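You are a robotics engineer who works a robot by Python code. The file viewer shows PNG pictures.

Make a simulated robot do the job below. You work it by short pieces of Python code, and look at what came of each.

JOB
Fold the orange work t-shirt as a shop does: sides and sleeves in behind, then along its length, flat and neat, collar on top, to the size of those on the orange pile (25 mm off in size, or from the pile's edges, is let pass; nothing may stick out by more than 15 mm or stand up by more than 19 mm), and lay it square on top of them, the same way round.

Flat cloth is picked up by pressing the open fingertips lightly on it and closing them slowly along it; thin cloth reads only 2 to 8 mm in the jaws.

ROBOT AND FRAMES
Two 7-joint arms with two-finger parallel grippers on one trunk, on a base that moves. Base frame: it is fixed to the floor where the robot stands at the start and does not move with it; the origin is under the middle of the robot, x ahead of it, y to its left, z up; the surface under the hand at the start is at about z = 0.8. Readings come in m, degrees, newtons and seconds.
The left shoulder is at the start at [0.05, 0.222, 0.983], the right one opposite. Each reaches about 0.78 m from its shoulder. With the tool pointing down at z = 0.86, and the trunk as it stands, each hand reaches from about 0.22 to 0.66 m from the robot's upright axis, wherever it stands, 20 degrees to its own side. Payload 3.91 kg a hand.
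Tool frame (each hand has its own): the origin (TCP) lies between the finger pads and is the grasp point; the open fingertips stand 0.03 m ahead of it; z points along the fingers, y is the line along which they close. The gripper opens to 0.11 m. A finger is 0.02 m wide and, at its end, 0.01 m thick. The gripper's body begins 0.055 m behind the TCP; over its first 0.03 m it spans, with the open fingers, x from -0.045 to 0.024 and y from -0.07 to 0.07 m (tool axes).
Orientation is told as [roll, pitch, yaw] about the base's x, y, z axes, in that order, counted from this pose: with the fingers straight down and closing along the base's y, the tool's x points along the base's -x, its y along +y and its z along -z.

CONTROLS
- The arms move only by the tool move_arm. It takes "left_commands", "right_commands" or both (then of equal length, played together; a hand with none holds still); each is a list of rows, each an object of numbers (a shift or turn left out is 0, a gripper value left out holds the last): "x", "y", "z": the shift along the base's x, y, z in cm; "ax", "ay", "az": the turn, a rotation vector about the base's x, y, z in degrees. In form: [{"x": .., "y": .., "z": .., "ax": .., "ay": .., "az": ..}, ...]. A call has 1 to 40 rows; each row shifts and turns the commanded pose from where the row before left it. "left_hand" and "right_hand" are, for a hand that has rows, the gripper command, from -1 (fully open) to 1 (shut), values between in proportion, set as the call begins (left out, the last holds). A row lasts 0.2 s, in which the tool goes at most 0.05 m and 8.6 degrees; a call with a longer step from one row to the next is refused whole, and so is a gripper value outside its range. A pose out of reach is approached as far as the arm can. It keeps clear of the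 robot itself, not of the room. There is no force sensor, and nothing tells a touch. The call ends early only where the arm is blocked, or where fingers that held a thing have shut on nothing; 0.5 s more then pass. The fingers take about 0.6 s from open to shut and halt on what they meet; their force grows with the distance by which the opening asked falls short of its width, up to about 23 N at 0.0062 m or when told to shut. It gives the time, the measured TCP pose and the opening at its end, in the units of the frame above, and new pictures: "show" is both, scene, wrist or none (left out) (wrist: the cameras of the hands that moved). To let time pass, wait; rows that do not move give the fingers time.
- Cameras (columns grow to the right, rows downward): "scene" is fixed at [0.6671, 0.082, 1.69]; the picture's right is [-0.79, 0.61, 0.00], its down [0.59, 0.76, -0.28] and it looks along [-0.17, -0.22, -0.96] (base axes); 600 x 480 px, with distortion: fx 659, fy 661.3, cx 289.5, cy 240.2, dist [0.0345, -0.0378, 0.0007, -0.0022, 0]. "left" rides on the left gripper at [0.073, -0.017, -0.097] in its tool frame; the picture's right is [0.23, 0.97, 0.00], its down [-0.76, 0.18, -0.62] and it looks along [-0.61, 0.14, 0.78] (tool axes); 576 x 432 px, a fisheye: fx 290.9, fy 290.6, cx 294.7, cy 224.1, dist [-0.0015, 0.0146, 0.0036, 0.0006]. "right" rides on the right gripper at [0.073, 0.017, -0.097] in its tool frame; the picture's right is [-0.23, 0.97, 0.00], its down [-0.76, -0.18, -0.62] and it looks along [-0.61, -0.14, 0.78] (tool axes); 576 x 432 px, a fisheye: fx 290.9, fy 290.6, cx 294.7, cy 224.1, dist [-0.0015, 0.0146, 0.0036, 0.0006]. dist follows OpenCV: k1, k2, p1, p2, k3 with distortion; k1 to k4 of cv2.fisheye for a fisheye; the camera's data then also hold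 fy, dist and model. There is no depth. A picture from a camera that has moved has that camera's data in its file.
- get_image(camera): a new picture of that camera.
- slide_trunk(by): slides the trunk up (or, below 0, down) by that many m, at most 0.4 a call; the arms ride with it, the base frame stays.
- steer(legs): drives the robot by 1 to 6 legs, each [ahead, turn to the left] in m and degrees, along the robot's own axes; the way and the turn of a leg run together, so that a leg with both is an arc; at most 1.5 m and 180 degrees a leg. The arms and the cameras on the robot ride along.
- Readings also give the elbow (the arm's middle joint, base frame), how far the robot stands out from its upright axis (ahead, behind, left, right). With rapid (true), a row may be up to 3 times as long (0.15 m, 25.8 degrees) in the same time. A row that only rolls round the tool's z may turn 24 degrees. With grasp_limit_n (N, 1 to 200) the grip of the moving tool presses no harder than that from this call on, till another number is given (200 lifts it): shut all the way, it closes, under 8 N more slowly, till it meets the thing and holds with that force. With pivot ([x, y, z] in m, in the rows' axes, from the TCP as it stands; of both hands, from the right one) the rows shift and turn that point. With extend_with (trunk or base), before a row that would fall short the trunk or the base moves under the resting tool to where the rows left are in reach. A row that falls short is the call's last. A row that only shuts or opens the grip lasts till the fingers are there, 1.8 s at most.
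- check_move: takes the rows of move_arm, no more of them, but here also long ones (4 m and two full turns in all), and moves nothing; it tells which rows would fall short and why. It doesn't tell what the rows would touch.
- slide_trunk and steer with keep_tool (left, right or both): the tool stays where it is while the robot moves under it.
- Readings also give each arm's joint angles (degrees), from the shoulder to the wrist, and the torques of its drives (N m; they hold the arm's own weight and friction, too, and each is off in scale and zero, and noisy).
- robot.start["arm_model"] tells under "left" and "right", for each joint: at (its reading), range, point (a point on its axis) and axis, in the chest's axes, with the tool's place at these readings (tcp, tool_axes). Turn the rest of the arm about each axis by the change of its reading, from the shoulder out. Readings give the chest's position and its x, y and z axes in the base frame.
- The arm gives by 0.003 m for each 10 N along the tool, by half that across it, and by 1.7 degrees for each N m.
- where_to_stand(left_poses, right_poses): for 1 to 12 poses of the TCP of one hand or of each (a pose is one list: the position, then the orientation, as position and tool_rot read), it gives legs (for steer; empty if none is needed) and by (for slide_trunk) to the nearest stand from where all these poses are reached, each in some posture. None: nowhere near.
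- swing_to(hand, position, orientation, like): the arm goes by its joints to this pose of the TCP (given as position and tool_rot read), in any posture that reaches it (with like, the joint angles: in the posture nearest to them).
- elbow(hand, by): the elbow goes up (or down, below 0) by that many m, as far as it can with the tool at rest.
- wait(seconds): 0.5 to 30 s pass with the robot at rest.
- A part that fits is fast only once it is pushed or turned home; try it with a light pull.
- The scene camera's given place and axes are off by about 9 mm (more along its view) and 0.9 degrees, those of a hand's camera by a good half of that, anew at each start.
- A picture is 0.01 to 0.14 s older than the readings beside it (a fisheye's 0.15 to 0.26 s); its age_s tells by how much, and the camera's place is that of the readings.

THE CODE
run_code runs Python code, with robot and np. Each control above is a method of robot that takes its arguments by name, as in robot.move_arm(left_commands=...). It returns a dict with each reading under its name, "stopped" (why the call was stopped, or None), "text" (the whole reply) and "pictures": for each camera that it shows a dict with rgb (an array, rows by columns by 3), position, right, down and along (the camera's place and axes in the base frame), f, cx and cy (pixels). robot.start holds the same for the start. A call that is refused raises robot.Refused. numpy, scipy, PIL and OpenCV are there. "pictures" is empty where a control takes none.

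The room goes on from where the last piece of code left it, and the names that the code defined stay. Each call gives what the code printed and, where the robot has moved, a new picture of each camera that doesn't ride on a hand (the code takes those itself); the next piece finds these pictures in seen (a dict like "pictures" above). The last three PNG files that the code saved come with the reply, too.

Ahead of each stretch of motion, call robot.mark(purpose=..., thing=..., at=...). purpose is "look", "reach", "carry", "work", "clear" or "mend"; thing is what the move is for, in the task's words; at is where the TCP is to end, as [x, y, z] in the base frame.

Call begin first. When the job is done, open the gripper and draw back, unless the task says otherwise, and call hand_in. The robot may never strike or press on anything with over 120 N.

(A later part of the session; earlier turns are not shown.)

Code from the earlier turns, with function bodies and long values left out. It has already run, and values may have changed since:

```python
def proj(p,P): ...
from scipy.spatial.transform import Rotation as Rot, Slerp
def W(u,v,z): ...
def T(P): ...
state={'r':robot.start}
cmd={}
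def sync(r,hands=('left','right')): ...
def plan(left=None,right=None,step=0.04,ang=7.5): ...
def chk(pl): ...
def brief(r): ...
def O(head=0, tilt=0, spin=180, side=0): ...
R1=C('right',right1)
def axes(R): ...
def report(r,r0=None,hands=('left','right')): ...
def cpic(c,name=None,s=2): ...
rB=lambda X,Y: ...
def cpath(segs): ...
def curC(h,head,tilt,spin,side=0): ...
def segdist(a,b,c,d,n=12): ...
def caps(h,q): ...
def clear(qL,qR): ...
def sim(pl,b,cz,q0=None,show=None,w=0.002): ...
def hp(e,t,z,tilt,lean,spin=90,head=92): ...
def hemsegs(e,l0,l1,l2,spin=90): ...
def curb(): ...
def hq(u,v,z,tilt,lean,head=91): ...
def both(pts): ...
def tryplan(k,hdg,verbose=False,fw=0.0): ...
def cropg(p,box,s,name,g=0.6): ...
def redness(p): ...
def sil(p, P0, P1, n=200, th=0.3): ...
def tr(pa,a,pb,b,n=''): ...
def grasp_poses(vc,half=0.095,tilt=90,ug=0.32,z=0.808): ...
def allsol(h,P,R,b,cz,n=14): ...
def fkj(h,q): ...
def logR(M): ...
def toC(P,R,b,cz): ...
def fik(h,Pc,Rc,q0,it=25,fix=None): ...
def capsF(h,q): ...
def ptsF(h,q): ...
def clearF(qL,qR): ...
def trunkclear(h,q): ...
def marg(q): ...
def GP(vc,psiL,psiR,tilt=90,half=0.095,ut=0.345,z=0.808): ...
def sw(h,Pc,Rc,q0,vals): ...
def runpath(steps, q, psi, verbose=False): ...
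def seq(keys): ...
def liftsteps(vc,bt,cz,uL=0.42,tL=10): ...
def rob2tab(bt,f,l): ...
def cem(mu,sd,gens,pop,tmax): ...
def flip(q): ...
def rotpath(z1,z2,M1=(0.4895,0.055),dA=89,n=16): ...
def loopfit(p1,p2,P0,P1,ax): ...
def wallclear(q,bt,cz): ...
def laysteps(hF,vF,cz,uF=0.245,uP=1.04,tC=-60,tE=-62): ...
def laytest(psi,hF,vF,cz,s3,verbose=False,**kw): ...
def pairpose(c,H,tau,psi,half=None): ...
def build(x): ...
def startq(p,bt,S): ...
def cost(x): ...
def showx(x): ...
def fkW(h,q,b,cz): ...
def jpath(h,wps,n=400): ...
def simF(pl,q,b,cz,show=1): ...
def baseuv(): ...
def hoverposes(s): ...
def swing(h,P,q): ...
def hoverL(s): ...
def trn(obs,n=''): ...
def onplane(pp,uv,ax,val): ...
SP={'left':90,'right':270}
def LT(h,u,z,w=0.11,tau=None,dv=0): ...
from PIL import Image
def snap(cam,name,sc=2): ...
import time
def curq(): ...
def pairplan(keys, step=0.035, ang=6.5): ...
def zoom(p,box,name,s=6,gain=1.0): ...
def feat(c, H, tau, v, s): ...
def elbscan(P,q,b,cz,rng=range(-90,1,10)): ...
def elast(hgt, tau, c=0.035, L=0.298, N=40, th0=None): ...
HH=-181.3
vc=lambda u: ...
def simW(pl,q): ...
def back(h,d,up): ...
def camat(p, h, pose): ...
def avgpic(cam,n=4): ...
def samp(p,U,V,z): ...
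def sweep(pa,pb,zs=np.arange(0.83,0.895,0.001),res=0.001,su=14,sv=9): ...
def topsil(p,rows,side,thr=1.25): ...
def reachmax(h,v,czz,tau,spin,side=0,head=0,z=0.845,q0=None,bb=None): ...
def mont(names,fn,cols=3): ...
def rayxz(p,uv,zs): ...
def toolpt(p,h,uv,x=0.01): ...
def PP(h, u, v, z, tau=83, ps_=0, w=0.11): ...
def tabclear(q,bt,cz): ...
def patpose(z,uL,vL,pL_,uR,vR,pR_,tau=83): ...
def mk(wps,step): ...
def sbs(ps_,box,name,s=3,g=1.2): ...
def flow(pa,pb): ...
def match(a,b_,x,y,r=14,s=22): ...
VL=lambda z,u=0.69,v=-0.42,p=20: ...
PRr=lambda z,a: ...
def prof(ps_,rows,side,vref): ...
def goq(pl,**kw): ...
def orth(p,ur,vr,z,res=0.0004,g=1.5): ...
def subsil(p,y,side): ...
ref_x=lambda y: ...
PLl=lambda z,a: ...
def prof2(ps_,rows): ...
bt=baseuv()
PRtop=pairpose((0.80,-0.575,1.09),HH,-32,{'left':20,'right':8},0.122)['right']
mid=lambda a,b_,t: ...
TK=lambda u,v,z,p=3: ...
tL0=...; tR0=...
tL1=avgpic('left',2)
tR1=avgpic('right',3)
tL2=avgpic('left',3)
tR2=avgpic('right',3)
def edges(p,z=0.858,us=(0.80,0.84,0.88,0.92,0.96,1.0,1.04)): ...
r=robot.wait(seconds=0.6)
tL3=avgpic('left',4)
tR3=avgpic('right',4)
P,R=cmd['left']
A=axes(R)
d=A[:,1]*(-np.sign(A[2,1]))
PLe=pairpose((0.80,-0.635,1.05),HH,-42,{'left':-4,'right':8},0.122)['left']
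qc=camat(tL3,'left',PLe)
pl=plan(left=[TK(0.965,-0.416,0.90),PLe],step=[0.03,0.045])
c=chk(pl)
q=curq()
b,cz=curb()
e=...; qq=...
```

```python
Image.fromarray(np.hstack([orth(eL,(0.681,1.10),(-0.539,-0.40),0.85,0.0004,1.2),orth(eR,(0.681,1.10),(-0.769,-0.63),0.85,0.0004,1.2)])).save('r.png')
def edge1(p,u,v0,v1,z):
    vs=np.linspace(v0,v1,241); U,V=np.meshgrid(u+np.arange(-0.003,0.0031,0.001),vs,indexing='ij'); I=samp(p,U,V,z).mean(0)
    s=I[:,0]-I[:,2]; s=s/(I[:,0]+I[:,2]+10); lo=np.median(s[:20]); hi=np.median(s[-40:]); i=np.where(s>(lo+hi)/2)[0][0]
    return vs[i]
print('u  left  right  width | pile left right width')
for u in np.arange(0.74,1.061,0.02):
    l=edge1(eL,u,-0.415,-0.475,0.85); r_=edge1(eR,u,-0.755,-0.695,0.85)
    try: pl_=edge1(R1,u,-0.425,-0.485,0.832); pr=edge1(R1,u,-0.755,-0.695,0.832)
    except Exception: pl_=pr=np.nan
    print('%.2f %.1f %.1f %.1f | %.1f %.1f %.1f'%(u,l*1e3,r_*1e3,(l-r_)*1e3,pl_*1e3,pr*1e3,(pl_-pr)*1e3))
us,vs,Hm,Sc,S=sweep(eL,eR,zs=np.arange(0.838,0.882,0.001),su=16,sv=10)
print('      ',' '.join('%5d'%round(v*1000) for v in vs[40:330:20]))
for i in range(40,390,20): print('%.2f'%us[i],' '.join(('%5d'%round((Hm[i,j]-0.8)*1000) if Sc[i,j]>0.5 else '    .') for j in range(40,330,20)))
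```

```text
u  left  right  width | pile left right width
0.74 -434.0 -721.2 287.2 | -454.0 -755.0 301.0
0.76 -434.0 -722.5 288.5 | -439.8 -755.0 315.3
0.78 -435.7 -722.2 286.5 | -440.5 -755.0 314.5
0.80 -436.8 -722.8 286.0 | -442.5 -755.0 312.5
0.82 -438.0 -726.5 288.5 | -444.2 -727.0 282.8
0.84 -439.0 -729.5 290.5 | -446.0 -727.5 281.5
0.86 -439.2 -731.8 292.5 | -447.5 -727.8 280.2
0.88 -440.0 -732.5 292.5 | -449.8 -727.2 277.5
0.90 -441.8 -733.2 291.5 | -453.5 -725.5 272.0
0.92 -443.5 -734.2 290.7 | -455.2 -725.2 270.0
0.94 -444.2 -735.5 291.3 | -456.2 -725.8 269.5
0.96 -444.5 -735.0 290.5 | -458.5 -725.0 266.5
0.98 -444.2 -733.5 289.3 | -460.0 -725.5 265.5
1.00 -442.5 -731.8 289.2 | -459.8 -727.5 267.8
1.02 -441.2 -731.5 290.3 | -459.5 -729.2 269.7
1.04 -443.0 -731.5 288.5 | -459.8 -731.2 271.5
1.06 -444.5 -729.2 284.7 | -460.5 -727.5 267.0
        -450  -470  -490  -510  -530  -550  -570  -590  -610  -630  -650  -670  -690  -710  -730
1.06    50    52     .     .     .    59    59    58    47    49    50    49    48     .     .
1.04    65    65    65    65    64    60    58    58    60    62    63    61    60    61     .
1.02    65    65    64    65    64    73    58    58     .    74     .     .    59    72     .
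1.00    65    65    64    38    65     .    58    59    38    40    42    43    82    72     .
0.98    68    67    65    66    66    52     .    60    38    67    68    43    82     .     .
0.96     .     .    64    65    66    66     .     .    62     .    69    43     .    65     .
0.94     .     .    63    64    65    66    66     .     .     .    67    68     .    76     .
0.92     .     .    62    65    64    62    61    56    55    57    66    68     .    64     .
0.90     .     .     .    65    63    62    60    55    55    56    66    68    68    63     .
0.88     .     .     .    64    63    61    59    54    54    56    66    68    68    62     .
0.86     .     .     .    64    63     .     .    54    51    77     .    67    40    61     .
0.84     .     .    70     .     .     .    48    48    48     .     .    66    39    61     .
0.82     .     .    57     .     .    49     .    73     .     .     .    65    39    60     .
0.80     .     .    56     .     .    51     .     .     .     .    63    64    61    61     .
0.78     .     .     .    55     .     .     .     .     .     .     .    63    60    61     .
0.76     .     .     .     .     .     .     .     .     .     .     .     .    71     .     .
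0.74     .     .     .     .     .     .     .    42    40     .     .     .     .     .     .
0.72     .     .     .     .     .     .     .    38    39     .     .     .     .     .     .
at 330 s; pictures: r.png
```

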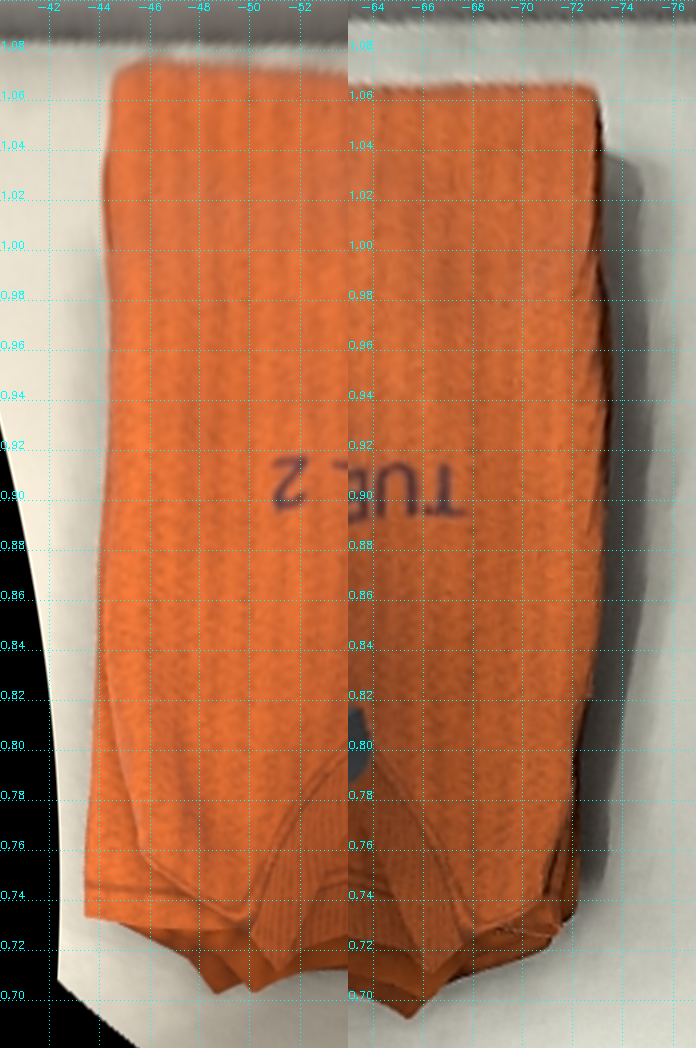

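```python
robot.mark(purpose='mend',thing='left side fold of the orange work t-shirt (tuck in)',at=list(map(float,TK(0.815,-0.448,0.8405,-3)[0])))
wps=[TK(0.815,-0.42,0.92,-3),TK(0.815,-0.412,0.868,-3),TK(0.815,-0.412,0.8405,-3),TK(0.815,-0.448,0.8405,-3),TK(0.815,-0.414,0.8405,-3),
     TK(0.897,-0.416,0.853,2),TK(0.897,-0.441,0.853,2),TK(0.897,-0.453,0.8445,2),TK(0.897,-0.414,0.8445,2)]
pl=plan(left=wps,step=[0.045,0.035,0.02,0.007,0.013,0.035,0.007,0.006,0.013]); c=chk(pl)
if 'fall short' not in c['text']:
    r=goq(pl); r=robot.wait(seconds=0.5); state['r']=r; report(r)
    tL4=avgpic('left',3); tR4=avgpic('right',4); ps=cpic('scene')
    us_=(0.80,0.82,0.84,0.86,0.90,0.92,0.96,1.0,1.04)
    print(edges(eR,us=us_)); print(edges(tR4,us=us_))
    Image.fromarray(tL4['rgb'].astype(np.uint8)).resize((1152,864),Image.LANCZOS).save('l.png')
    Image.fromarray(np.hstack([orth(p,(0.69,1.09),(-0.759,-0.39),0.858,0.0006,1.1) for p in (eR,tR4)])).save('r.png')
```

```text
32 rows: every row is in reach
left err mm [-0.5  0.5  1.5] w 0.11 F    right err mm [0.1 0.4 1.4] w 0.1097 F    
[(-446.5, -723.5), (-446.0, -727.5), (-444.5, -730.5), (-444.0, -732.5), (-443.0, -734.0), (-442.0, -735.0), (-442.5, -735.0), (-440.5, -731.5), (-442.5, -731.5)]
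[(-442.0, -723.5), (-441.5, -727.5), (-442.0, -730.5), (-442.5, -732.5), (-442.0, -734.0), (-441.0, -735.0), (-441.0, -735.0), (-441.0, -731.5), (-443.0, -731.5)]
at 337 s; pictures: scene, l.png, r.png
```

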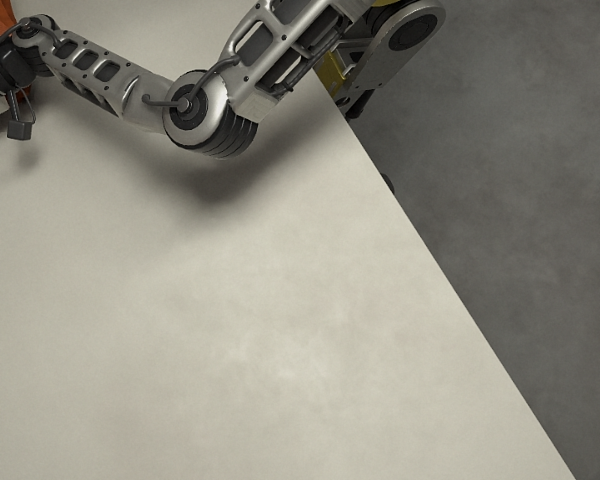

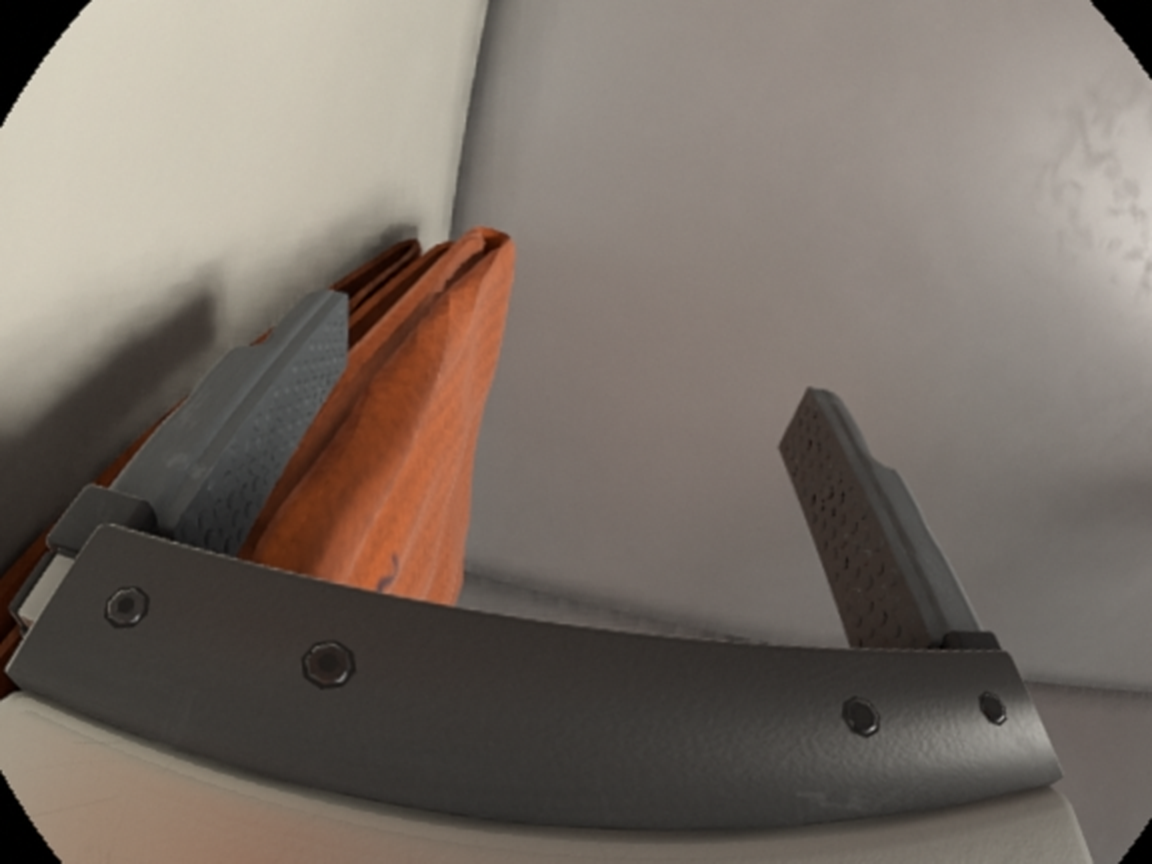

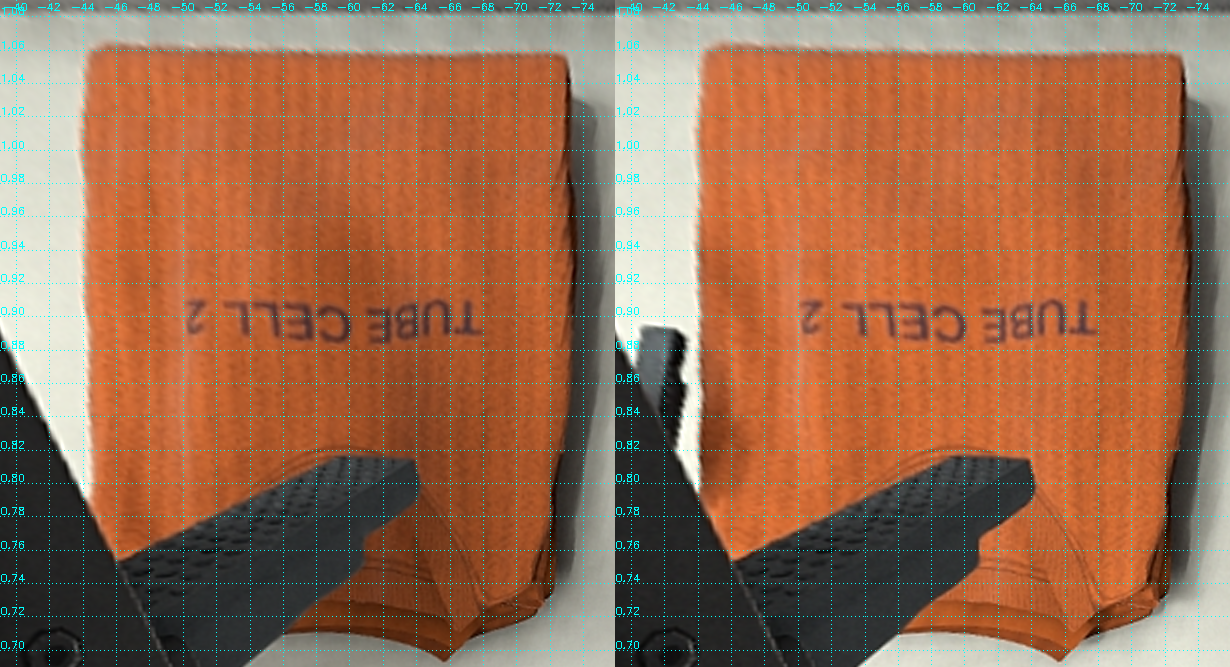

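```python
robot.mark(purpose='look',thing='left edge of the folded orange work t-shirt',at=list(map(float,PLe[0])))
pl=plan(left=[TK(0.89,-0.414,0.90),PLe],step=[0.03,0.045]); c=chk(pl)
r=goq(pl); r=robot.wait(seconds=0.6); state['r']=r; report(r)
eL2=avgpic('left',6); eR2=avgpic('right',6)
Image.fromarray(np.hstack([orth(eL,(0.681,1.10),(-0.539,-0.40),0.85,0.0004,1.2),orth(eL2,(0.681,1.10),(-0.539,-0.40),0.85,0.0004,1.2),orth(eR2,(0.681,1.10),(-0.769,-0.63),0.85,0.0004,1.2)])).save('r.png')
for u in np.arange(0.74,1.061,0.02):
    l0=edge1(eL,u,-0.415,-0.475,0.85); l=edge1(eL2,u,-0.415,-0.475,0.85); r_=edge1(eR2,u,-0.755,-0.695,0.85)
    print('%.2f %.1f -> %.1f %.1f %.1f'%(u,l0*1e3,l*1e3,r_*1e3,(l-r_)*1e3))
us,vs,Hm,Sc,S=sweep(eL2,eR2,zs=np.arange(0.838,0.885,0.001),su=16,sv=10)
print('      ',' '.join('%5d'%round(v*1000) for v in vs[40:330:20]))
for i in range(40,390,20): print('%.2f'%us[i],' '.join(('%5d'%round((Hm[i,j]-0.8)*1000) if Sc[i,j]>0.45 else '    .') for j in range(40,330,20)))
```

```text
8 rows: every row is in reach
left err mm [-0.2  0.9  2. ] w 0.11 F    right err mm [0.1 0.4 1.4] w 0.1097 F    
0.74 -434.0 -> -435.5 -721.2 285.7
0.76 -434.0 -> -434.0 -722.5 288.5
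0.78 -435.7 -> -435.7 -722.5 286.7
0.80 -436.8 -> -437.8 -722.8 285.0
0.82 -438.0 -> -439.5 -726.2 286.7
0.84 -439.0 -> -438.8 -729.5 290.8
0.86 -439.2 -> -437.8 -731.8 294.0
0.88 -440.0 -> -437.8 -732.5 294.7
0.90 -441.8 -> -437.8 -733.5 295.8
0.92 -443.5 -> -438.5 -734.2 295.7
0.94 -444.2 -> -439.2 -735.5 296.3
0.96 -444.5 -> -439.5 -735.0 295.5
0.98 -444.2 -> -439.2 -733.5 294.3
1.00 -442.5 -> -438.5 -731.8 293.2
1.02 -441.2 -> -438.8 -731.5 292.8
1.04 -443.0 -> -442.8 -731.5 288.8
1.06 -444.5 -> -444.5 -729.2 284.7
        -450  -470  -490  -510  -530  -550  -570  -590  -610  -630  -650  -670  -690  -710  -730
1.06    50    51    38     .    49    47    45    58    48    49    50    50    48     .     .
1.04    64    65    65    65    64    60    59    58    60    62    63    61    60    62     .
1.02    63    63    63    64    63    60    58    58    60    75    64    61    59    72     .
1.00    63    63    63    52    65    85    59    59    38    40    43    43    82    72     .
0.98    64    63    63    65    66    52    83    61    38    68    68    44    82     .     .
0.96     .     .    62    64    66    66    53    84    62     .    69    43     .    65     .
0.94     .     .    73    64    64    66    66    85    85     .    68    68    74    64     .
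0.92     .     .     .    64    62    61    60    56    55    57    66    68    68    64     .
0.90     .     .     .    64    61    60    59    55    55    56    66    68    68    63    42
0.88     .     .    62    64    61    60    59    54    54    56    66    68    68    63     .
0.86     .     .    60    64    62    76    59    53    51    77    65    67    40    61     .
0.84     .     .    60    63     .     .    48    48    49     .     .    66    39    61     .
0.82     .     .    60    61     .    49     .    72    85     .     .    65    83    61     .
0.80     .     .     .    59     .    51     .     .     .     .    63    64    61    61     .
0.78     .     .     .     .     .     .     .     .     .     .     .    63    60    61     .
0.76     .     .     .     .     .     .     .     .     .     .     .     .    71     .     .
0.74     .     .     .     .     .     .     .    39    39     .     .     .     .     .     .
0.72     .     .     .     .     .     .     .    38    40     .     .     .     .     .     .
at 339 s; pictures: scene, r.png
```

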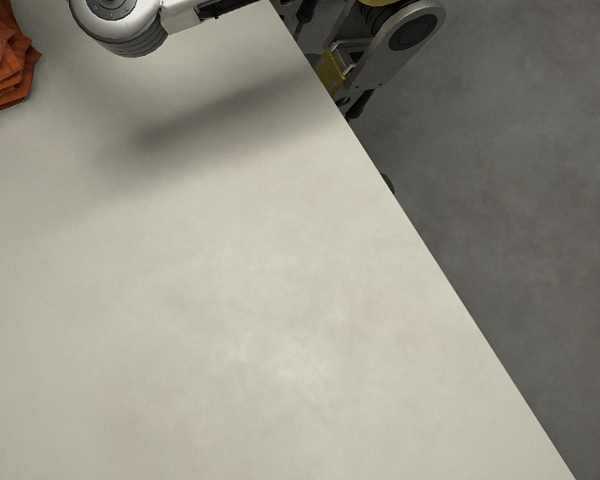

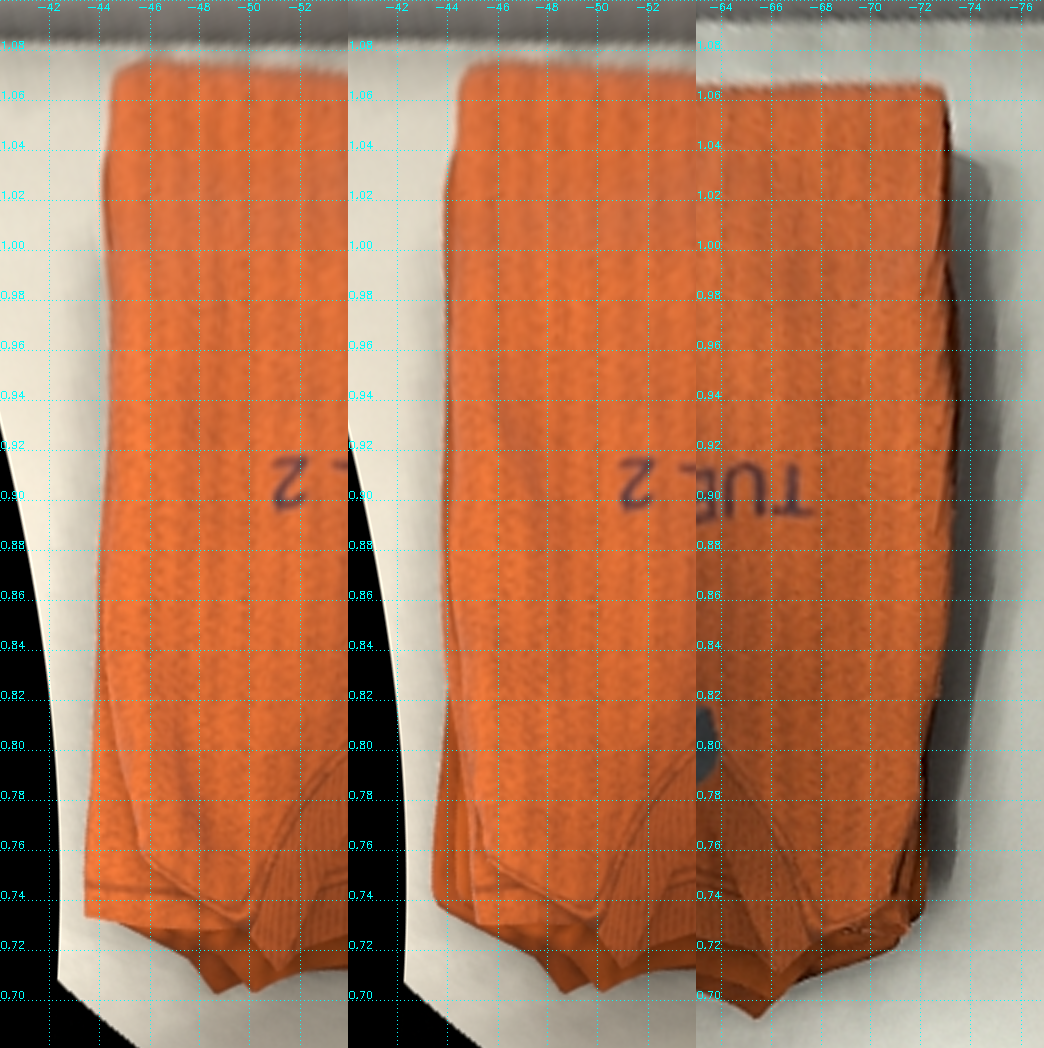

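```python
def PPr(h,u,v,z,tau=83,ps_=0,roll=0,w=0.11):
    R=O(-181.3,-tau,SP[h],ps_)*Rot.from_euler('z',roll,degrees=True); A=axes(R); d=A[:,1]*(-np.sign(A[2,1]))
    return (W(u,v,z)-0.03*A[:,2]-(w/2+0.01)*d,R)
for roll in (-7,7):
    P=PPr('right',0.975,-0.752,0.842,83,2,roll); print(roll,T(camat(eR2,'right',P)['position']).round(3),T(P[0]).round(3))
```

```text
-7 [ 0.848 -0.825  0.897] [ 0.953 -0.758  0.91 ]
7 [ 0.851 -0.813  0.915] [ 0.954 -0.743  0.91 ]
at 339 s; pictures: none, as the robot has not moved
```

```python
import inspect
print(PLe, PRtop)
from PIL import Image
for cam in ['scene','left','right']:
    r=robot.get_image(camera=cam)
    Image.fromarray(r['pictures'][cam]['rgb']).save(f'/tmp/now_{cam}.png')
```

```text
(array([ 0.70497354, -0.62647643,  1.06334402]), Rotation.from_matrix(array([[-0.12552914,  0.7320789 , -0.66955427],
                            [-0.99073464, -0.12776822,  0.04604503],
                            [-0.05183916,  0.66913061,  0.74133456]]))) (array([ 0.67517257, -0.80425472,  1.10511631]), Rotation.from_matrix(array([[ 0.24290821, -0.83542009, -0.49302016],
                            [ 0.96284245,  0.14580415,  0.2273226 ],
                            [-0.11802548, -0.52991926,  0.83979495]])))
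at 339 s; pictures: now_scene.png, now_left.png, now_right.png
```

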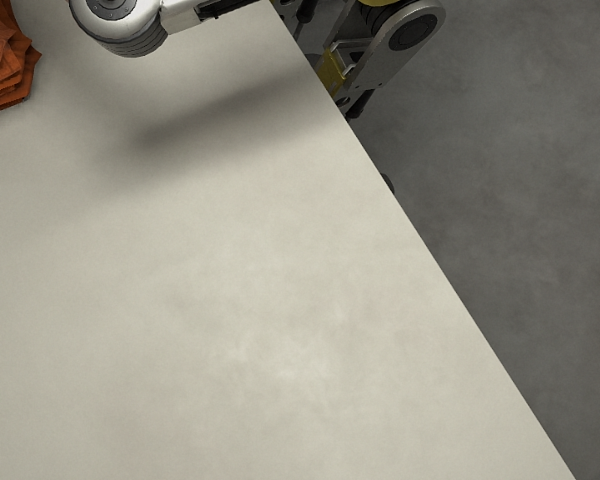

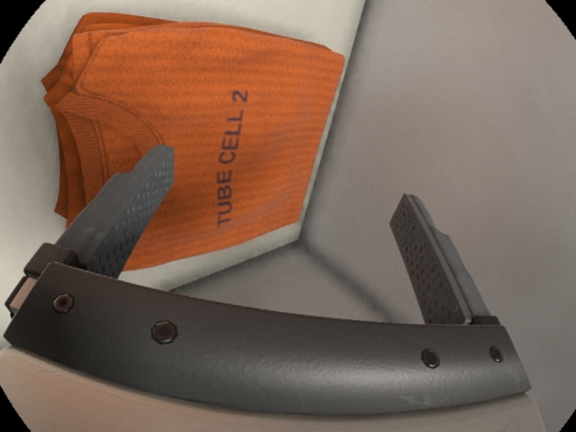

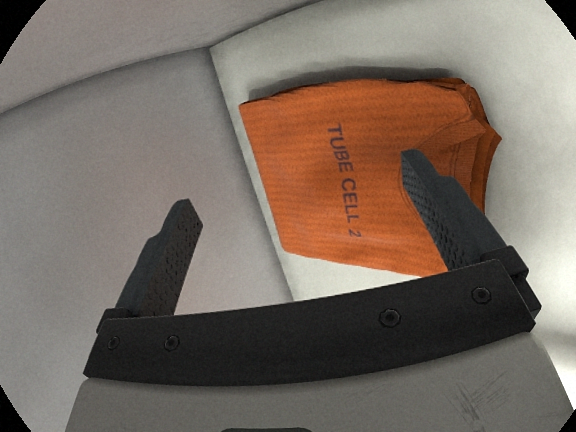

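```python
pL=avgpic('left',4); pR=avgpic('right',4)
a=orth(pL,(0.6812,1.1003),(-0.7803,-0.4002),0.853,0.0007,1.3)
b_=orth(pR,(0.6812,1.1003),(-0.7803,-0.4002),0.853,0.0007,1.3)
Image.fromarray(np.hstack([a,b_])).save('/tmp/o.png')
for u in np.arange(0.76,1.061,0.02):
    try:
        l=edge1(pL,u,-0.41,-0.48,0.85); r_=edge1(pR,u,-0.765,-0.695,0.85)
        print(round(u,2), round(l,4), round(r_,4), round(l-r_,4))
    except Exception as e: print(u,e)
print(T(np.array(pL['position'])),T(np.array(pR['position'])))
print(curq(), bt, cz)
```

```text
0.76 -0.4339 -0.7224 0.2885
0.78 -0.4357 -0.7224 0.2867
0.8 -0.438 -0.7227 0.2847
0.82 -0.4395 -0.7262 0.2868
0.84 -0.4386 -0.7294 0.2908
0.86 -0.412 -0.7318 0.3197
0.88 -0.4377 -0.7326 0.2949
0.9 -0.4377 -0.7335 0.2958
0.92 -0.4386 -0.7344 0.2958
0.94 -0.4392 -0.7355 0.2964
0.96 -0.4395 -0.735 0.2955
0.98 -0.4395 -0.7335 0.294
1.0 -0.4386 -0.7318 0.2932
1.02 -0.4386 -0.7315 0.2929
1.04 -0.443 -0.7315 0.2885
1.06 -0.4444 -0.7291 0.2847
[ 0.71988965 -0.45002369  1.1265177 ] [ 0.71564093 -0.75346583  1.18807361]
{'left': array([ 81.1,   0.2, -71.4,  76.3,  34.5, -97.2, -19.5]), 'right': array([  64.9,   20.4,  -29.3,   88.9,   27.6, -110.4,  -67.6])} (np.float64(0.22666592341267555), np.float64(-0.42275877183504906), np.float64(-6.200000000000001)) 1.1742
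at 339 s; pictures: o.png
```

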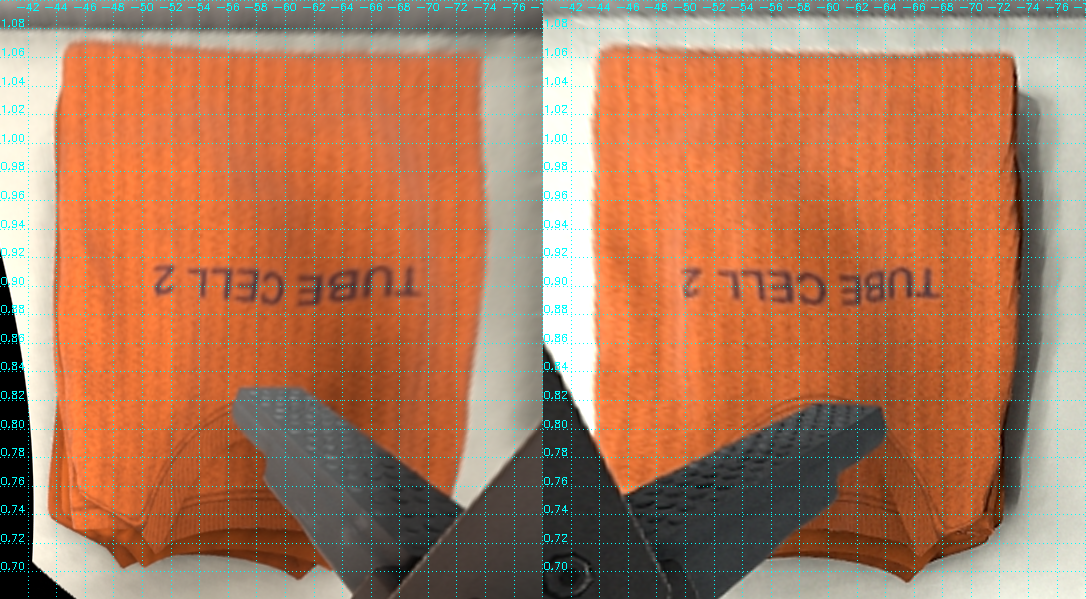

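```python
print(SP)
for ut in (0.90,0.975,1.0,1.02,1.04):
    P,R=TK(ut,-0.45,0.8405,3); print(ut,T(P).round(3),np.round(axes(R),2).T.tolist())
    pl=plan(left=[TK(ut-0.0,-0.41,0.90,3),TK(ut,-0.412,0.8405,3),TK(ut,-0.455,0.8405,3)],step=0.045)
    chk(pl)
```

```text
{'left': 90, 'right': 270}
0.9 [ 0.878 -0.448  0.909] [[0.22, 0.97, -0.01], [0.12, -0.02, 0.99], [0.97, -0.22, -0.12]]
9 rows: every row is in reach
0.975 [ 0.953 -0.448  0.909] [[0.22, 0.97, -0.01], [0.12, -0.02, 0.99], [0.97, -0.22, -0.12]]
9 rows: every row is in reach
1.0 [ 0.978 -0.448  0.909] [[0.22, 0.97, -0.01], [0.12, -0.02, 0.99], [0.97, -0.22, -0.12]]
9 rows: left hand would fall short: row 9 (row 9: the arm is stretched; short by 0.018 m and 0.0 degrees; the last pose is in reach with the trunk moved by -0.05 m; with extend_with the robot looks for a place from which the rows are in reach)
1.02 [ 0.998 -0.448  0.909] [[0.22, 0.97, -0.01], [0.12, -0.02, 0.99], [0.97, -0.22, -0.12]]
9 rows: left hand would fall short: row 8, 9 (row 8: the arm is stretched; short by 0.021 m and 0.0 degrees; the last pose is in reach with the trunk moved by -0.1 m; with extend_with the robot looks for a place from which the rows are in reach)
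1.04 [ 1.018 -0.448  0.909] [[0.22, 0.97, -0.01], [0.12, -0.02, 0.99], [0.97, -0.22, -0.12]]
9 rows: left hand would fall short: row 6, 7, 8, 9 (row 6: the arm is stretched; short by 0.005 m and 1.0 degrees; the last pose is in reach with the trunk moved by -0.15 m; with extend_with the robot looks for a place from which the rows are in reach)
at 339 s; pictures: scene
```

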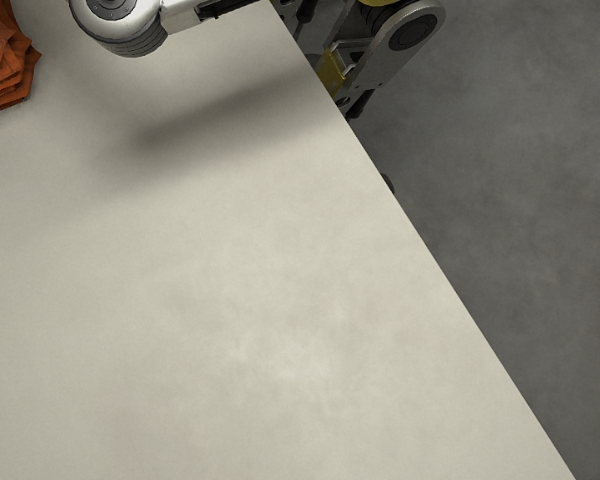

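```python
q=curq()
print(tabclear(q,bt,cz),tabclear(q,bt,cz-0.145))
print(b,state['r']['robot x, y, heading'],state['r']['chest position'])
print(state['r'].keys())
print(T(cmd['left'][0]),T(cmd['right'][0]))
```

```text
{'left': (0.278, 0.279), 'right': (0.026, 0.215)} {'left': (0.278, 0.134), 'right': (0.026, 0.07)}
(0.1609, -0.4519, -14.8) [0.1609, -0.4519, -14.8] [0.1609, -0.449, 1.1733]
dict_keys(['stopped', 'text', 'time_s', 'left_position', 'left_tool_rot', 'left_width', 'left_joint angles', 'left_joint torques', 'left_elbow', 'right_position', 'right_tool_rot', 'right_width', 'right_joint angles', 'right_joint torques', 'right_elbow', 'trunk travel left (down, up)', 'robot x, y, heading', 'stands out', 'chest position', 'chest axes', 'pictures'])
[ 0.79072745 -0.51401411  1.06334402] [ 0.78784569 -0.69424983  1.10511631]
at 339 s; pictures: none, as the robot has not moved
```

```python
q=curq()
pre=TK(0.90,-0.412,0.8405+0.145+0.012,3)
pl=plan(left=[pre],right=[cmd['right']],step=0.045)
q1=simW(pl,q)
cz_keep=cz; cz=cz-0.145
sv=dict(cmd)
cmd['left']=TK(0.90,-0.412,0.8405+0.012,3); cmd['right']=(sv['right'][0]-np.array([0,0,0.145]),sv['right'][1])
wps=[]
for ut in (0.90,0.97,1.035):
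    wps+=[TK(ut,-0.414,0.8405),TK(ut,-0.452,0.8405),TK(ut,-0.414,0.8405)]
pl2=plan(left=wps,right=[cmd['right']]*len(wps),step=0.045)
q2=simW(pl2,q1); print(clearF(q2['left'],q2['right']))
cz=cz_keep; cmd.update(sv)
```

```text
0 L [79, 5, -73, 82, 29, -93, -17] R [64, 20, -29, 88, 27, -110, -67] {'left': 0, 'right': 0} [0.028 0.214]
1 L [78, 10, -76, 86, 23, -88, -16] R [64, 20, -29, 88, 27, -110, -67] {'left': 0, 'right': 0} [0.028 0.214]
2 L [77, 14, -78, 89, 16, -83, -13] R [64, 20, -29, 88, 27, -110, -67] {'left': 0, 'right': 0} [0.028 0.214]
3 L [76, 18, -80, 90, 9, -78, -10] R [64, 20, -29, 88, 27, -110, -67] {'left': 0, 'right': 0} [0.028 0.214]
4 L [74, 21, -81, 91, 1, -72, -7] R [64, 20, -29, 88, 27, -110, -67] {'left': 0, 'right': 0} [0.028 0.214]
5 L [73, 24, -83, 90, -7, -66, -2] R [64, 20, -29, 88, 27, -110, -67] {'left': 0, 'right': 0} [0.028 0.214]
0 L [71, 24, -83, 89, -9, -66, -1] R [64, 20, -29, 88, 27, -110, -67] {'left': 0, 'right': 0} [0.028 0.069]
1 L [72, 17, -83, 83, -9, -67, -1] R [64, 20, -29, 88, 27, -110, -67] {'left': 0, 'right': 0} [0.028 0.069]
2 L [71, 24, -83, 89, -9, -66, -1] R [64, 20, -29, 88, 27, -110, -67] {'left': 0, 'right': 0} [0.028 0.069]
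3 L [73, 21, -83, 79, -8, -59, 0] R [64, 20, -29, 88, 27, -110, -67] {'left': 0, 'right': 0} [0.028 0.069]
4 L [74, 17, -83, 68, -8, -52, 0] R [64, 20, -29, 88, 27, -110, -67] {'left': 0, 'right': 0} [0.028 0.069]
5 L [74, 10, -83, 62, -8, -52, 0] R [64, 20, -29, 88, 27, -110, -67] {'left': 0, 'right': 0} [0.028 0.069]
6 L [74, 17, -83, 68, -8, -52, 0] R [64, 20, -29, 88, 27, -110, -67] {'left': 0, 'right': 0} [0.028 0.069]
7 L [75, 12, -82, 55, -8, -44, 0] R [64, 20, -29, 88, 27, -110, -67] {'left': 0, 'right': 0} [0.028 0.069]
8 L [77, 5, -82, 38, -9, -34, 1] R [64, 20, -29, 88, 27, -110, -67] {'left': 0, 'right': 0} [0.028 0.069]
9 L [78, -4, -82, 24, -10, -31, 2] R [64, 20, -29, 88, 27, -110, -67] {'left': 0, 'right': 0} [0.028 0.069]
10 L [77, 4, -82, 38, -9, -34, 0] R [64, 20, -29, 88, 27, -110, -67] {'left': 0, 'right': 0} [0.028 0.069]
(0.215, 'fore', 'body')
at 339 s; pictures: none, as the robot has not moved
```

```python
robot.mark(purpose='reach',thing="left edge of the orange work t-shirt",at=TK(0.90,-0.414,0.8405)[0].tolist())
pl=plan(left=[pre],step=0.045)
assert 'fall short' not in chk(pl)['text']
r=goq(pl)
r=robot.slide_trunk(by=-0.145); sync(r); cz=r['chest position'][2]; brief(r)
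print(tabclear(curq(),bt,cz))
pl=plan(left=[TK(0.90,-0.414,0.8405)],step=0.03)
r=goq(pl); r0=r; report(r)
r=robot.wait(seconds=0.5)
p=cpic('left'); Image.fromarray(p['rgb']).save('/tmp/l.png')
p=cpic('right'); Image.fromarray(p['rgb']).save('/tmp/r.png')
```

```text
6 rows: every row is in reach
t 343.4 stopped None base [0.1609, -0.4519, -14.8] chest z 1.0287
  left uvz [ 0.8781 -0.4092  0.9236] rot [83.1, -0.6, -102.8] w 0.11 q [73.3, 24.3, -82.9, 90.1, -7.6, -66.9, -2.5] tq [9.63, -0.03, 6.6, 1.55, -0.78, 0.32, -0.05]
  right uvz [ 0.7878 -0.694   0.9624] rot [-32.5, 7.1, 75.8] w 0.1097 q [64.8, 20.1, -28.8, 88.9, 27.1, -110.6, -68.0] tq [13.52, 0.19, 4.21, 3.38, -0.48, 0.5, -0.03]
{'left': (0.4, 0.09), 'right': (0.028, 0.069)}
left err mm [ 0.1  0.3 -1.4] w 0.11 F    right err mm [-0.1  0.2 -0.4] w 0.1097 F
at 344 s; pictures: scene, l.png, r.png
```

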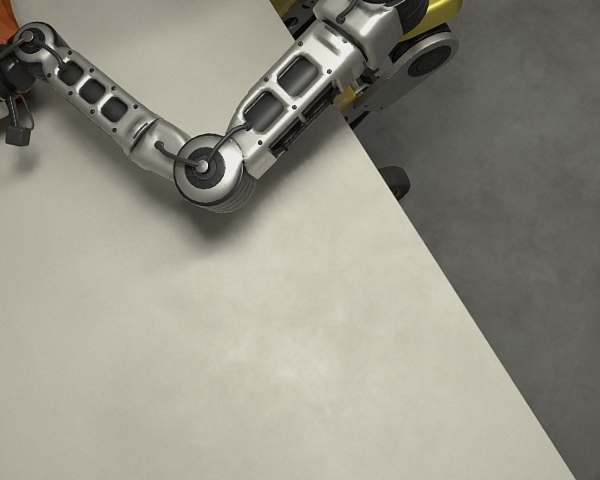

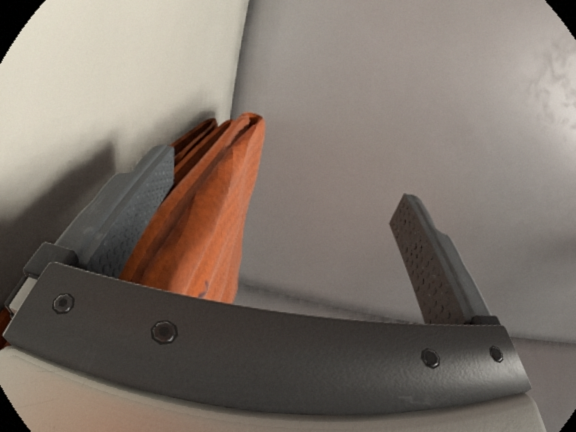

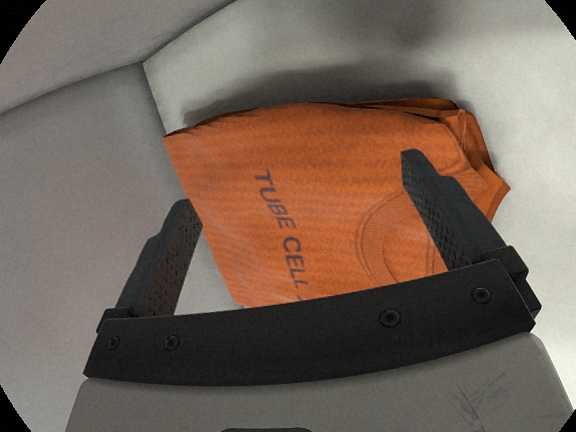

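```python
robot.mark(purpose='work',thing="left edge of the orange work t-shirt",at=TK(0.90,-0.451,0.8415)[0].tolist())
pl=plan(left=[TK(0.90,-0.451,0.8415)],step=0.013)
r=goq(pl); report(r,r0,('left',))
r=robot.wait(seconds=0.5)
p1=cpic('left')
pl=plan(left=[TK(0.90,-0.414,0.8415),TK(0.97,-0.414,0.8415)],step=[0.02,0.04])
r=goq(pl); r0=r; report(r,None,('left',))
r=robot.wait(seconds=0.5)
p2=cpic('left'); Image.fromarray(np.hstack([p1['rgb'],p2['rgb']])).save('/tmp/l.png')
```

```text
left err mm [-0.2  0.2 -0.5] w 0.11 F [-2.8  4.5  1. ]   
left err mm [-0.3 -0.  -0.7] w 0.11 F
at 348 s; pictures: scene, l.png
```

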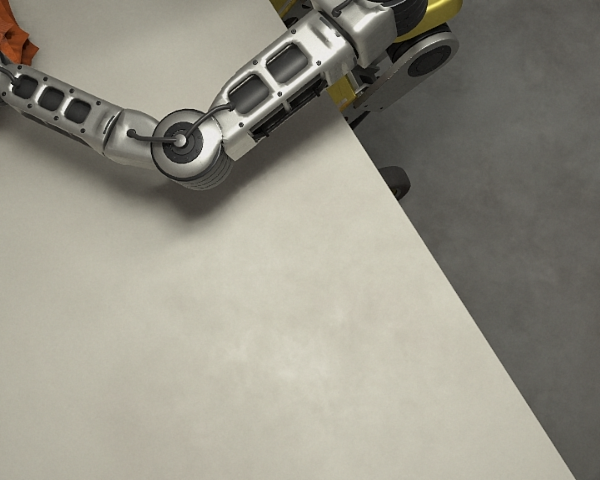

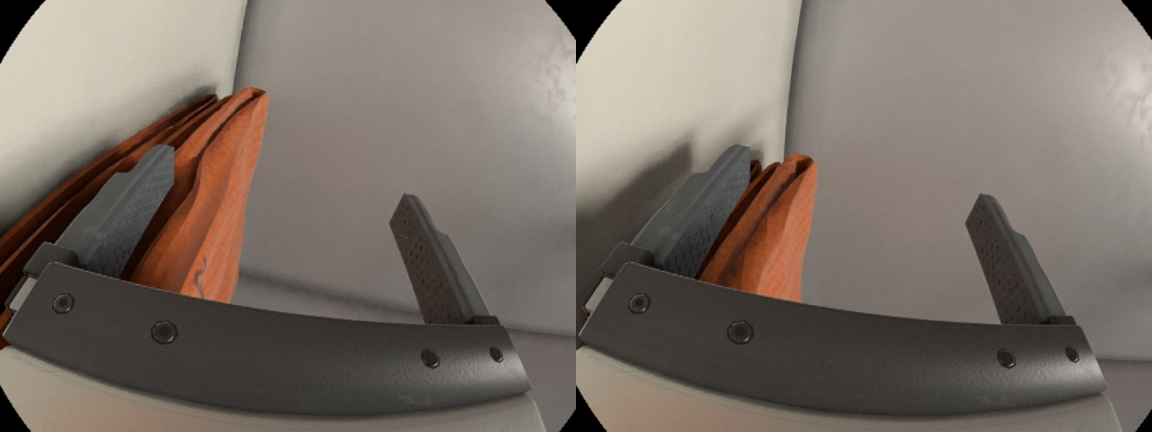

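```python
robot.mark(purpose='work',thing="left edge of the orange work t-shirt",at=TK(0.97,-0.452,0.841)[0].tolist())
pl=plan(left=[TK(0.97,-0.452,0.841)],step=0.013)
r=goq(pl); report(r,r0,('left',))
r=robot.wait(seconds=0.5)
p1=cpic('left')
pl=plan(left=[TK(0.97,-0.414,0.841),TK(1.035,-0.416,0.841)],step=[0.02,0.04])
assert 'fall short' not in chk(pl)['text']
r=goq(pl); r0=r; report(r,None,('left',))
pl=plan(left=[TK(1.035,-0.452,0.841)],step=0.013)
robot.mark(purpose='work',thing="left edge of the orange work t-shirt",at=TK(1.035,-0.452,0.841)[0].tolist())
if 'fall short' not in chk(pl)['text']:
    r=goq(pl); report(r,r0,('left',))
r=robot.wait(seconds=0.5)
p2=cpic('left'); Image.fromarray(np.hstack([p1['rgb'],p2['rgb']])).save('/tmp/l.png')
p=cpic('right'); Image.fromarray(p['rgb']).save('/tmp/r.png')
```

```text
left err mm [ 0.1  0.7 -0.5] w 0.11 F [ 2.9  0.6 -0.1]   
4 rows: every row is in reach
left err mm [-0.1  0.1 -1. ] w 0.11 F    
3 rows: every row is in reach
left err mm [-0.2 -0.  -0.9] w 0.11 F [ 2.1 -0.1  0.1]
at 353 s; pictures: scene, l.png, r.png
```

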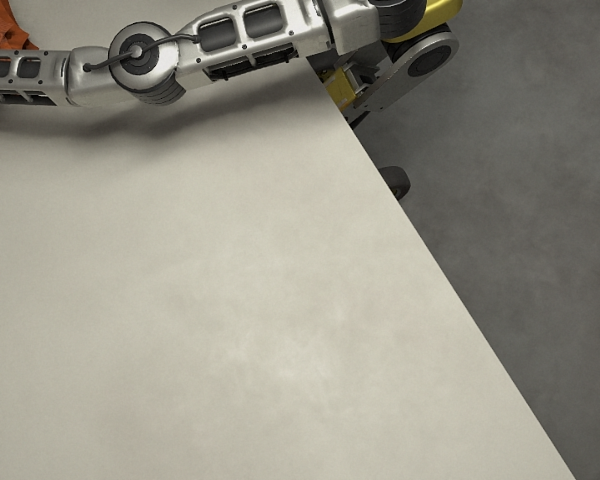

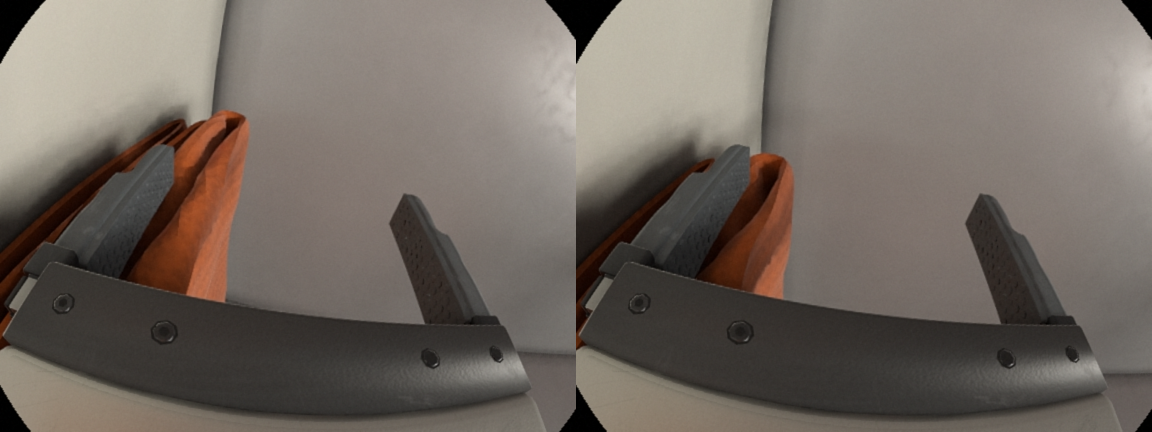

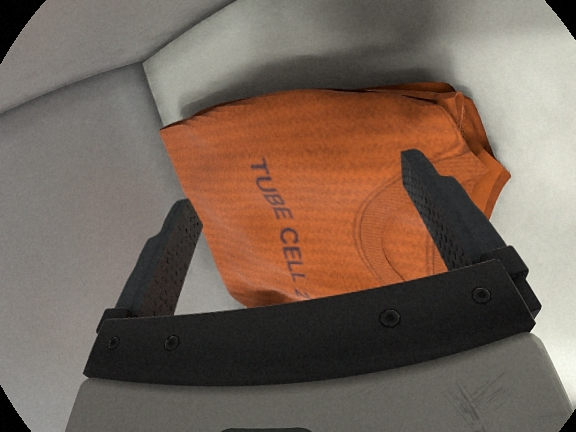

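```python
pRa=p
robot.mark(purpose='clear',thing="left edge of the orange work t-shirt",at=TK(1.03,-0.414,0.841)[0].tolist())
pl=plan(left=[TK(1.035,-0.416,0.841)],step=0.02)
r=goq(pl); r=robot.wait(seconds=0.6); brief(r)
pR2=avgpic('right',3); pL2=avgpic('left',2)
print(T(np.array(pR2['position'])))
a=orth(pR,(0.6812,1.1003),(-0.7803,-0.4002),0.83,0.0007,1.5)
b_=orth(pR2,(0.6812,1.1003),(-0.7803,-0.4002),0.83,0.0007,1.5)
Image.fromarray(np.hstack([a,b_])).save('/tmp/o.png')
Image.fromarray(np.hstack([pL2['rgb'],pR2['rgb']]).astype(np.uint8)).save('/tmp/l.png')
```

```text
t 354.5 stopped None base [0.1609, -0.4519, -14.8] chest z 1.0285
  left uvz [ 1.0126 -0.4132  0.9073] rot [82.7, -0.3, -103.2] w 0.11 q [77.6, 4.1, -82.8, 37.0, -8.5, -34.0, 0.5] tq [12.17, -0.78, 4.1, 1.07, -0.46, 0.25, -0.17]
  right uvz [ 0.7878 -0.6939  0.9618] rot [-32.5, 7.1, 75.8] w 0.1097 q [64.7, 20.1, -28.8, 89.0, 27.1, -110.6, -68.0] tq [13.76, 0.48, 4.39, 3.47, -0.41, 0.38, -0.04]
[ 0.71573909 -0.75345088  1.04337433]
at 354 s; pictures: scene, o.png, l.png
```

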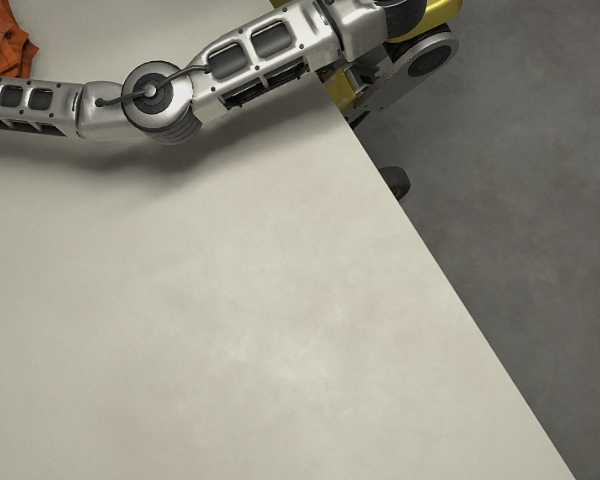

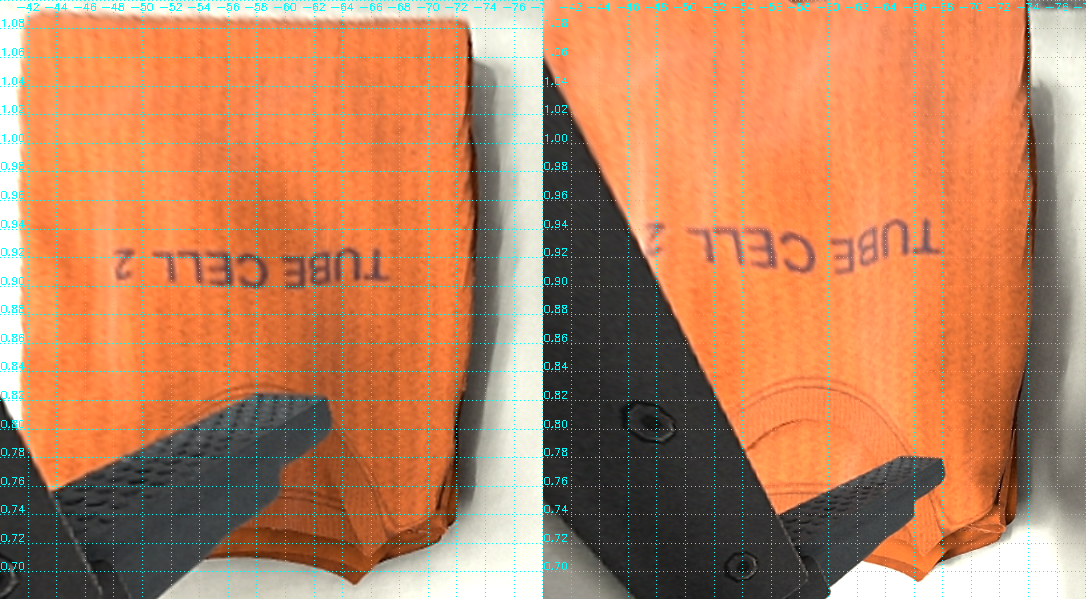

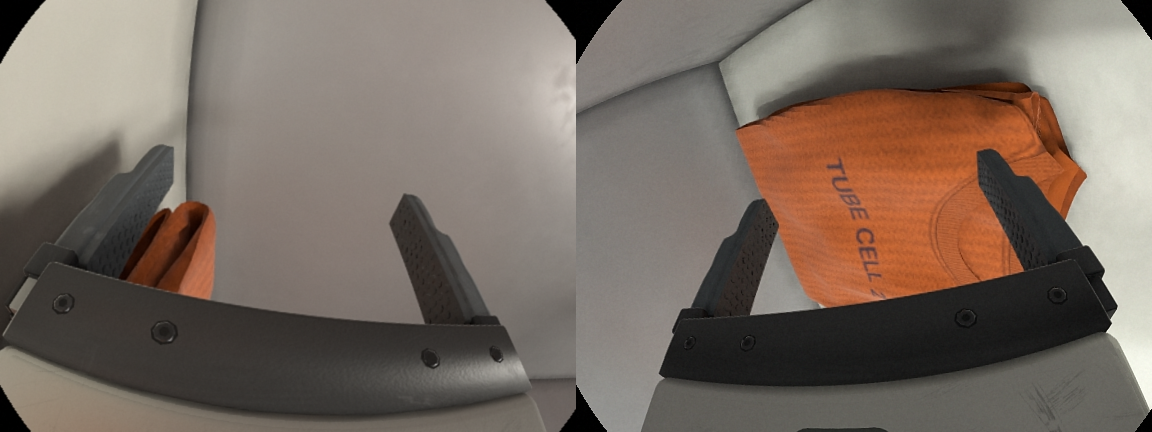

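```python
PLe2=(PLe[0]+(W(0,-0.008,0)-W(0,0,0)),PLe[1])
pl=plan(left=[TK(0.99,-0.416,0.90),PLe2],right=[cmd['right']]*2,step=0.045)
q2=simW(pl,curq()); print(clearF(q2['left'],q2['right']))
pl={'left':pl['left']}
chk(pl);
```

```text
0 L [79, 11, -82, 52, -3, -43, -4] R [64, 19, -29, 89, 26, -110, -67] {'left': 0, 'right': 0} [0.03  0.069]
1 L [81, 15, -81, 63, 0, -50, -7] R [64, 19, -29, 89, 26, -110, -67] {'left': 0, 'right': 0} [0.03  0.069]
2 L [84, 14, -80, 70, 11, -60, -15] R [64, 19, -29, 89, 26, -110, -67] {'left': 0, 'right': 0} [0.03  0.069]
3 L [87, 12, -78, 73, 20, -69, -19] R [64, 19, -29, 89, 26, -110, -67] {'left': 0, 'right': 0} [0.03  0.069]
4 L [90, 9, -76, 74, 28, -79, -22] R [64, 19, -29, 89, 26, -110, -67] {'left': 0, 'right': 0} [0.03  0.069]
5 L [93, 5, -73, 72, 35, -87, -24] R [64, 19, -29, 89, 26, -110, -67] {'left': 0, 'right': 0} [0.03  0.069]
6 L [96, 0, -70, 69, 41, -95, -25] R [64, 19, -29, 89, 26, -110, -67] {'left': 0, 'right': 0} [0.03  0.069]
7 L [100, -4, -67, 63, 47, -101, -26] R [64, 19, -29, 89, 26, -110, -67] {'left': 0, 'right': 0} [0.03  0.069]
(0.048, 'wr', 'fore')
8 rows: every row is in reach
at 354 s; pictures: scene
```

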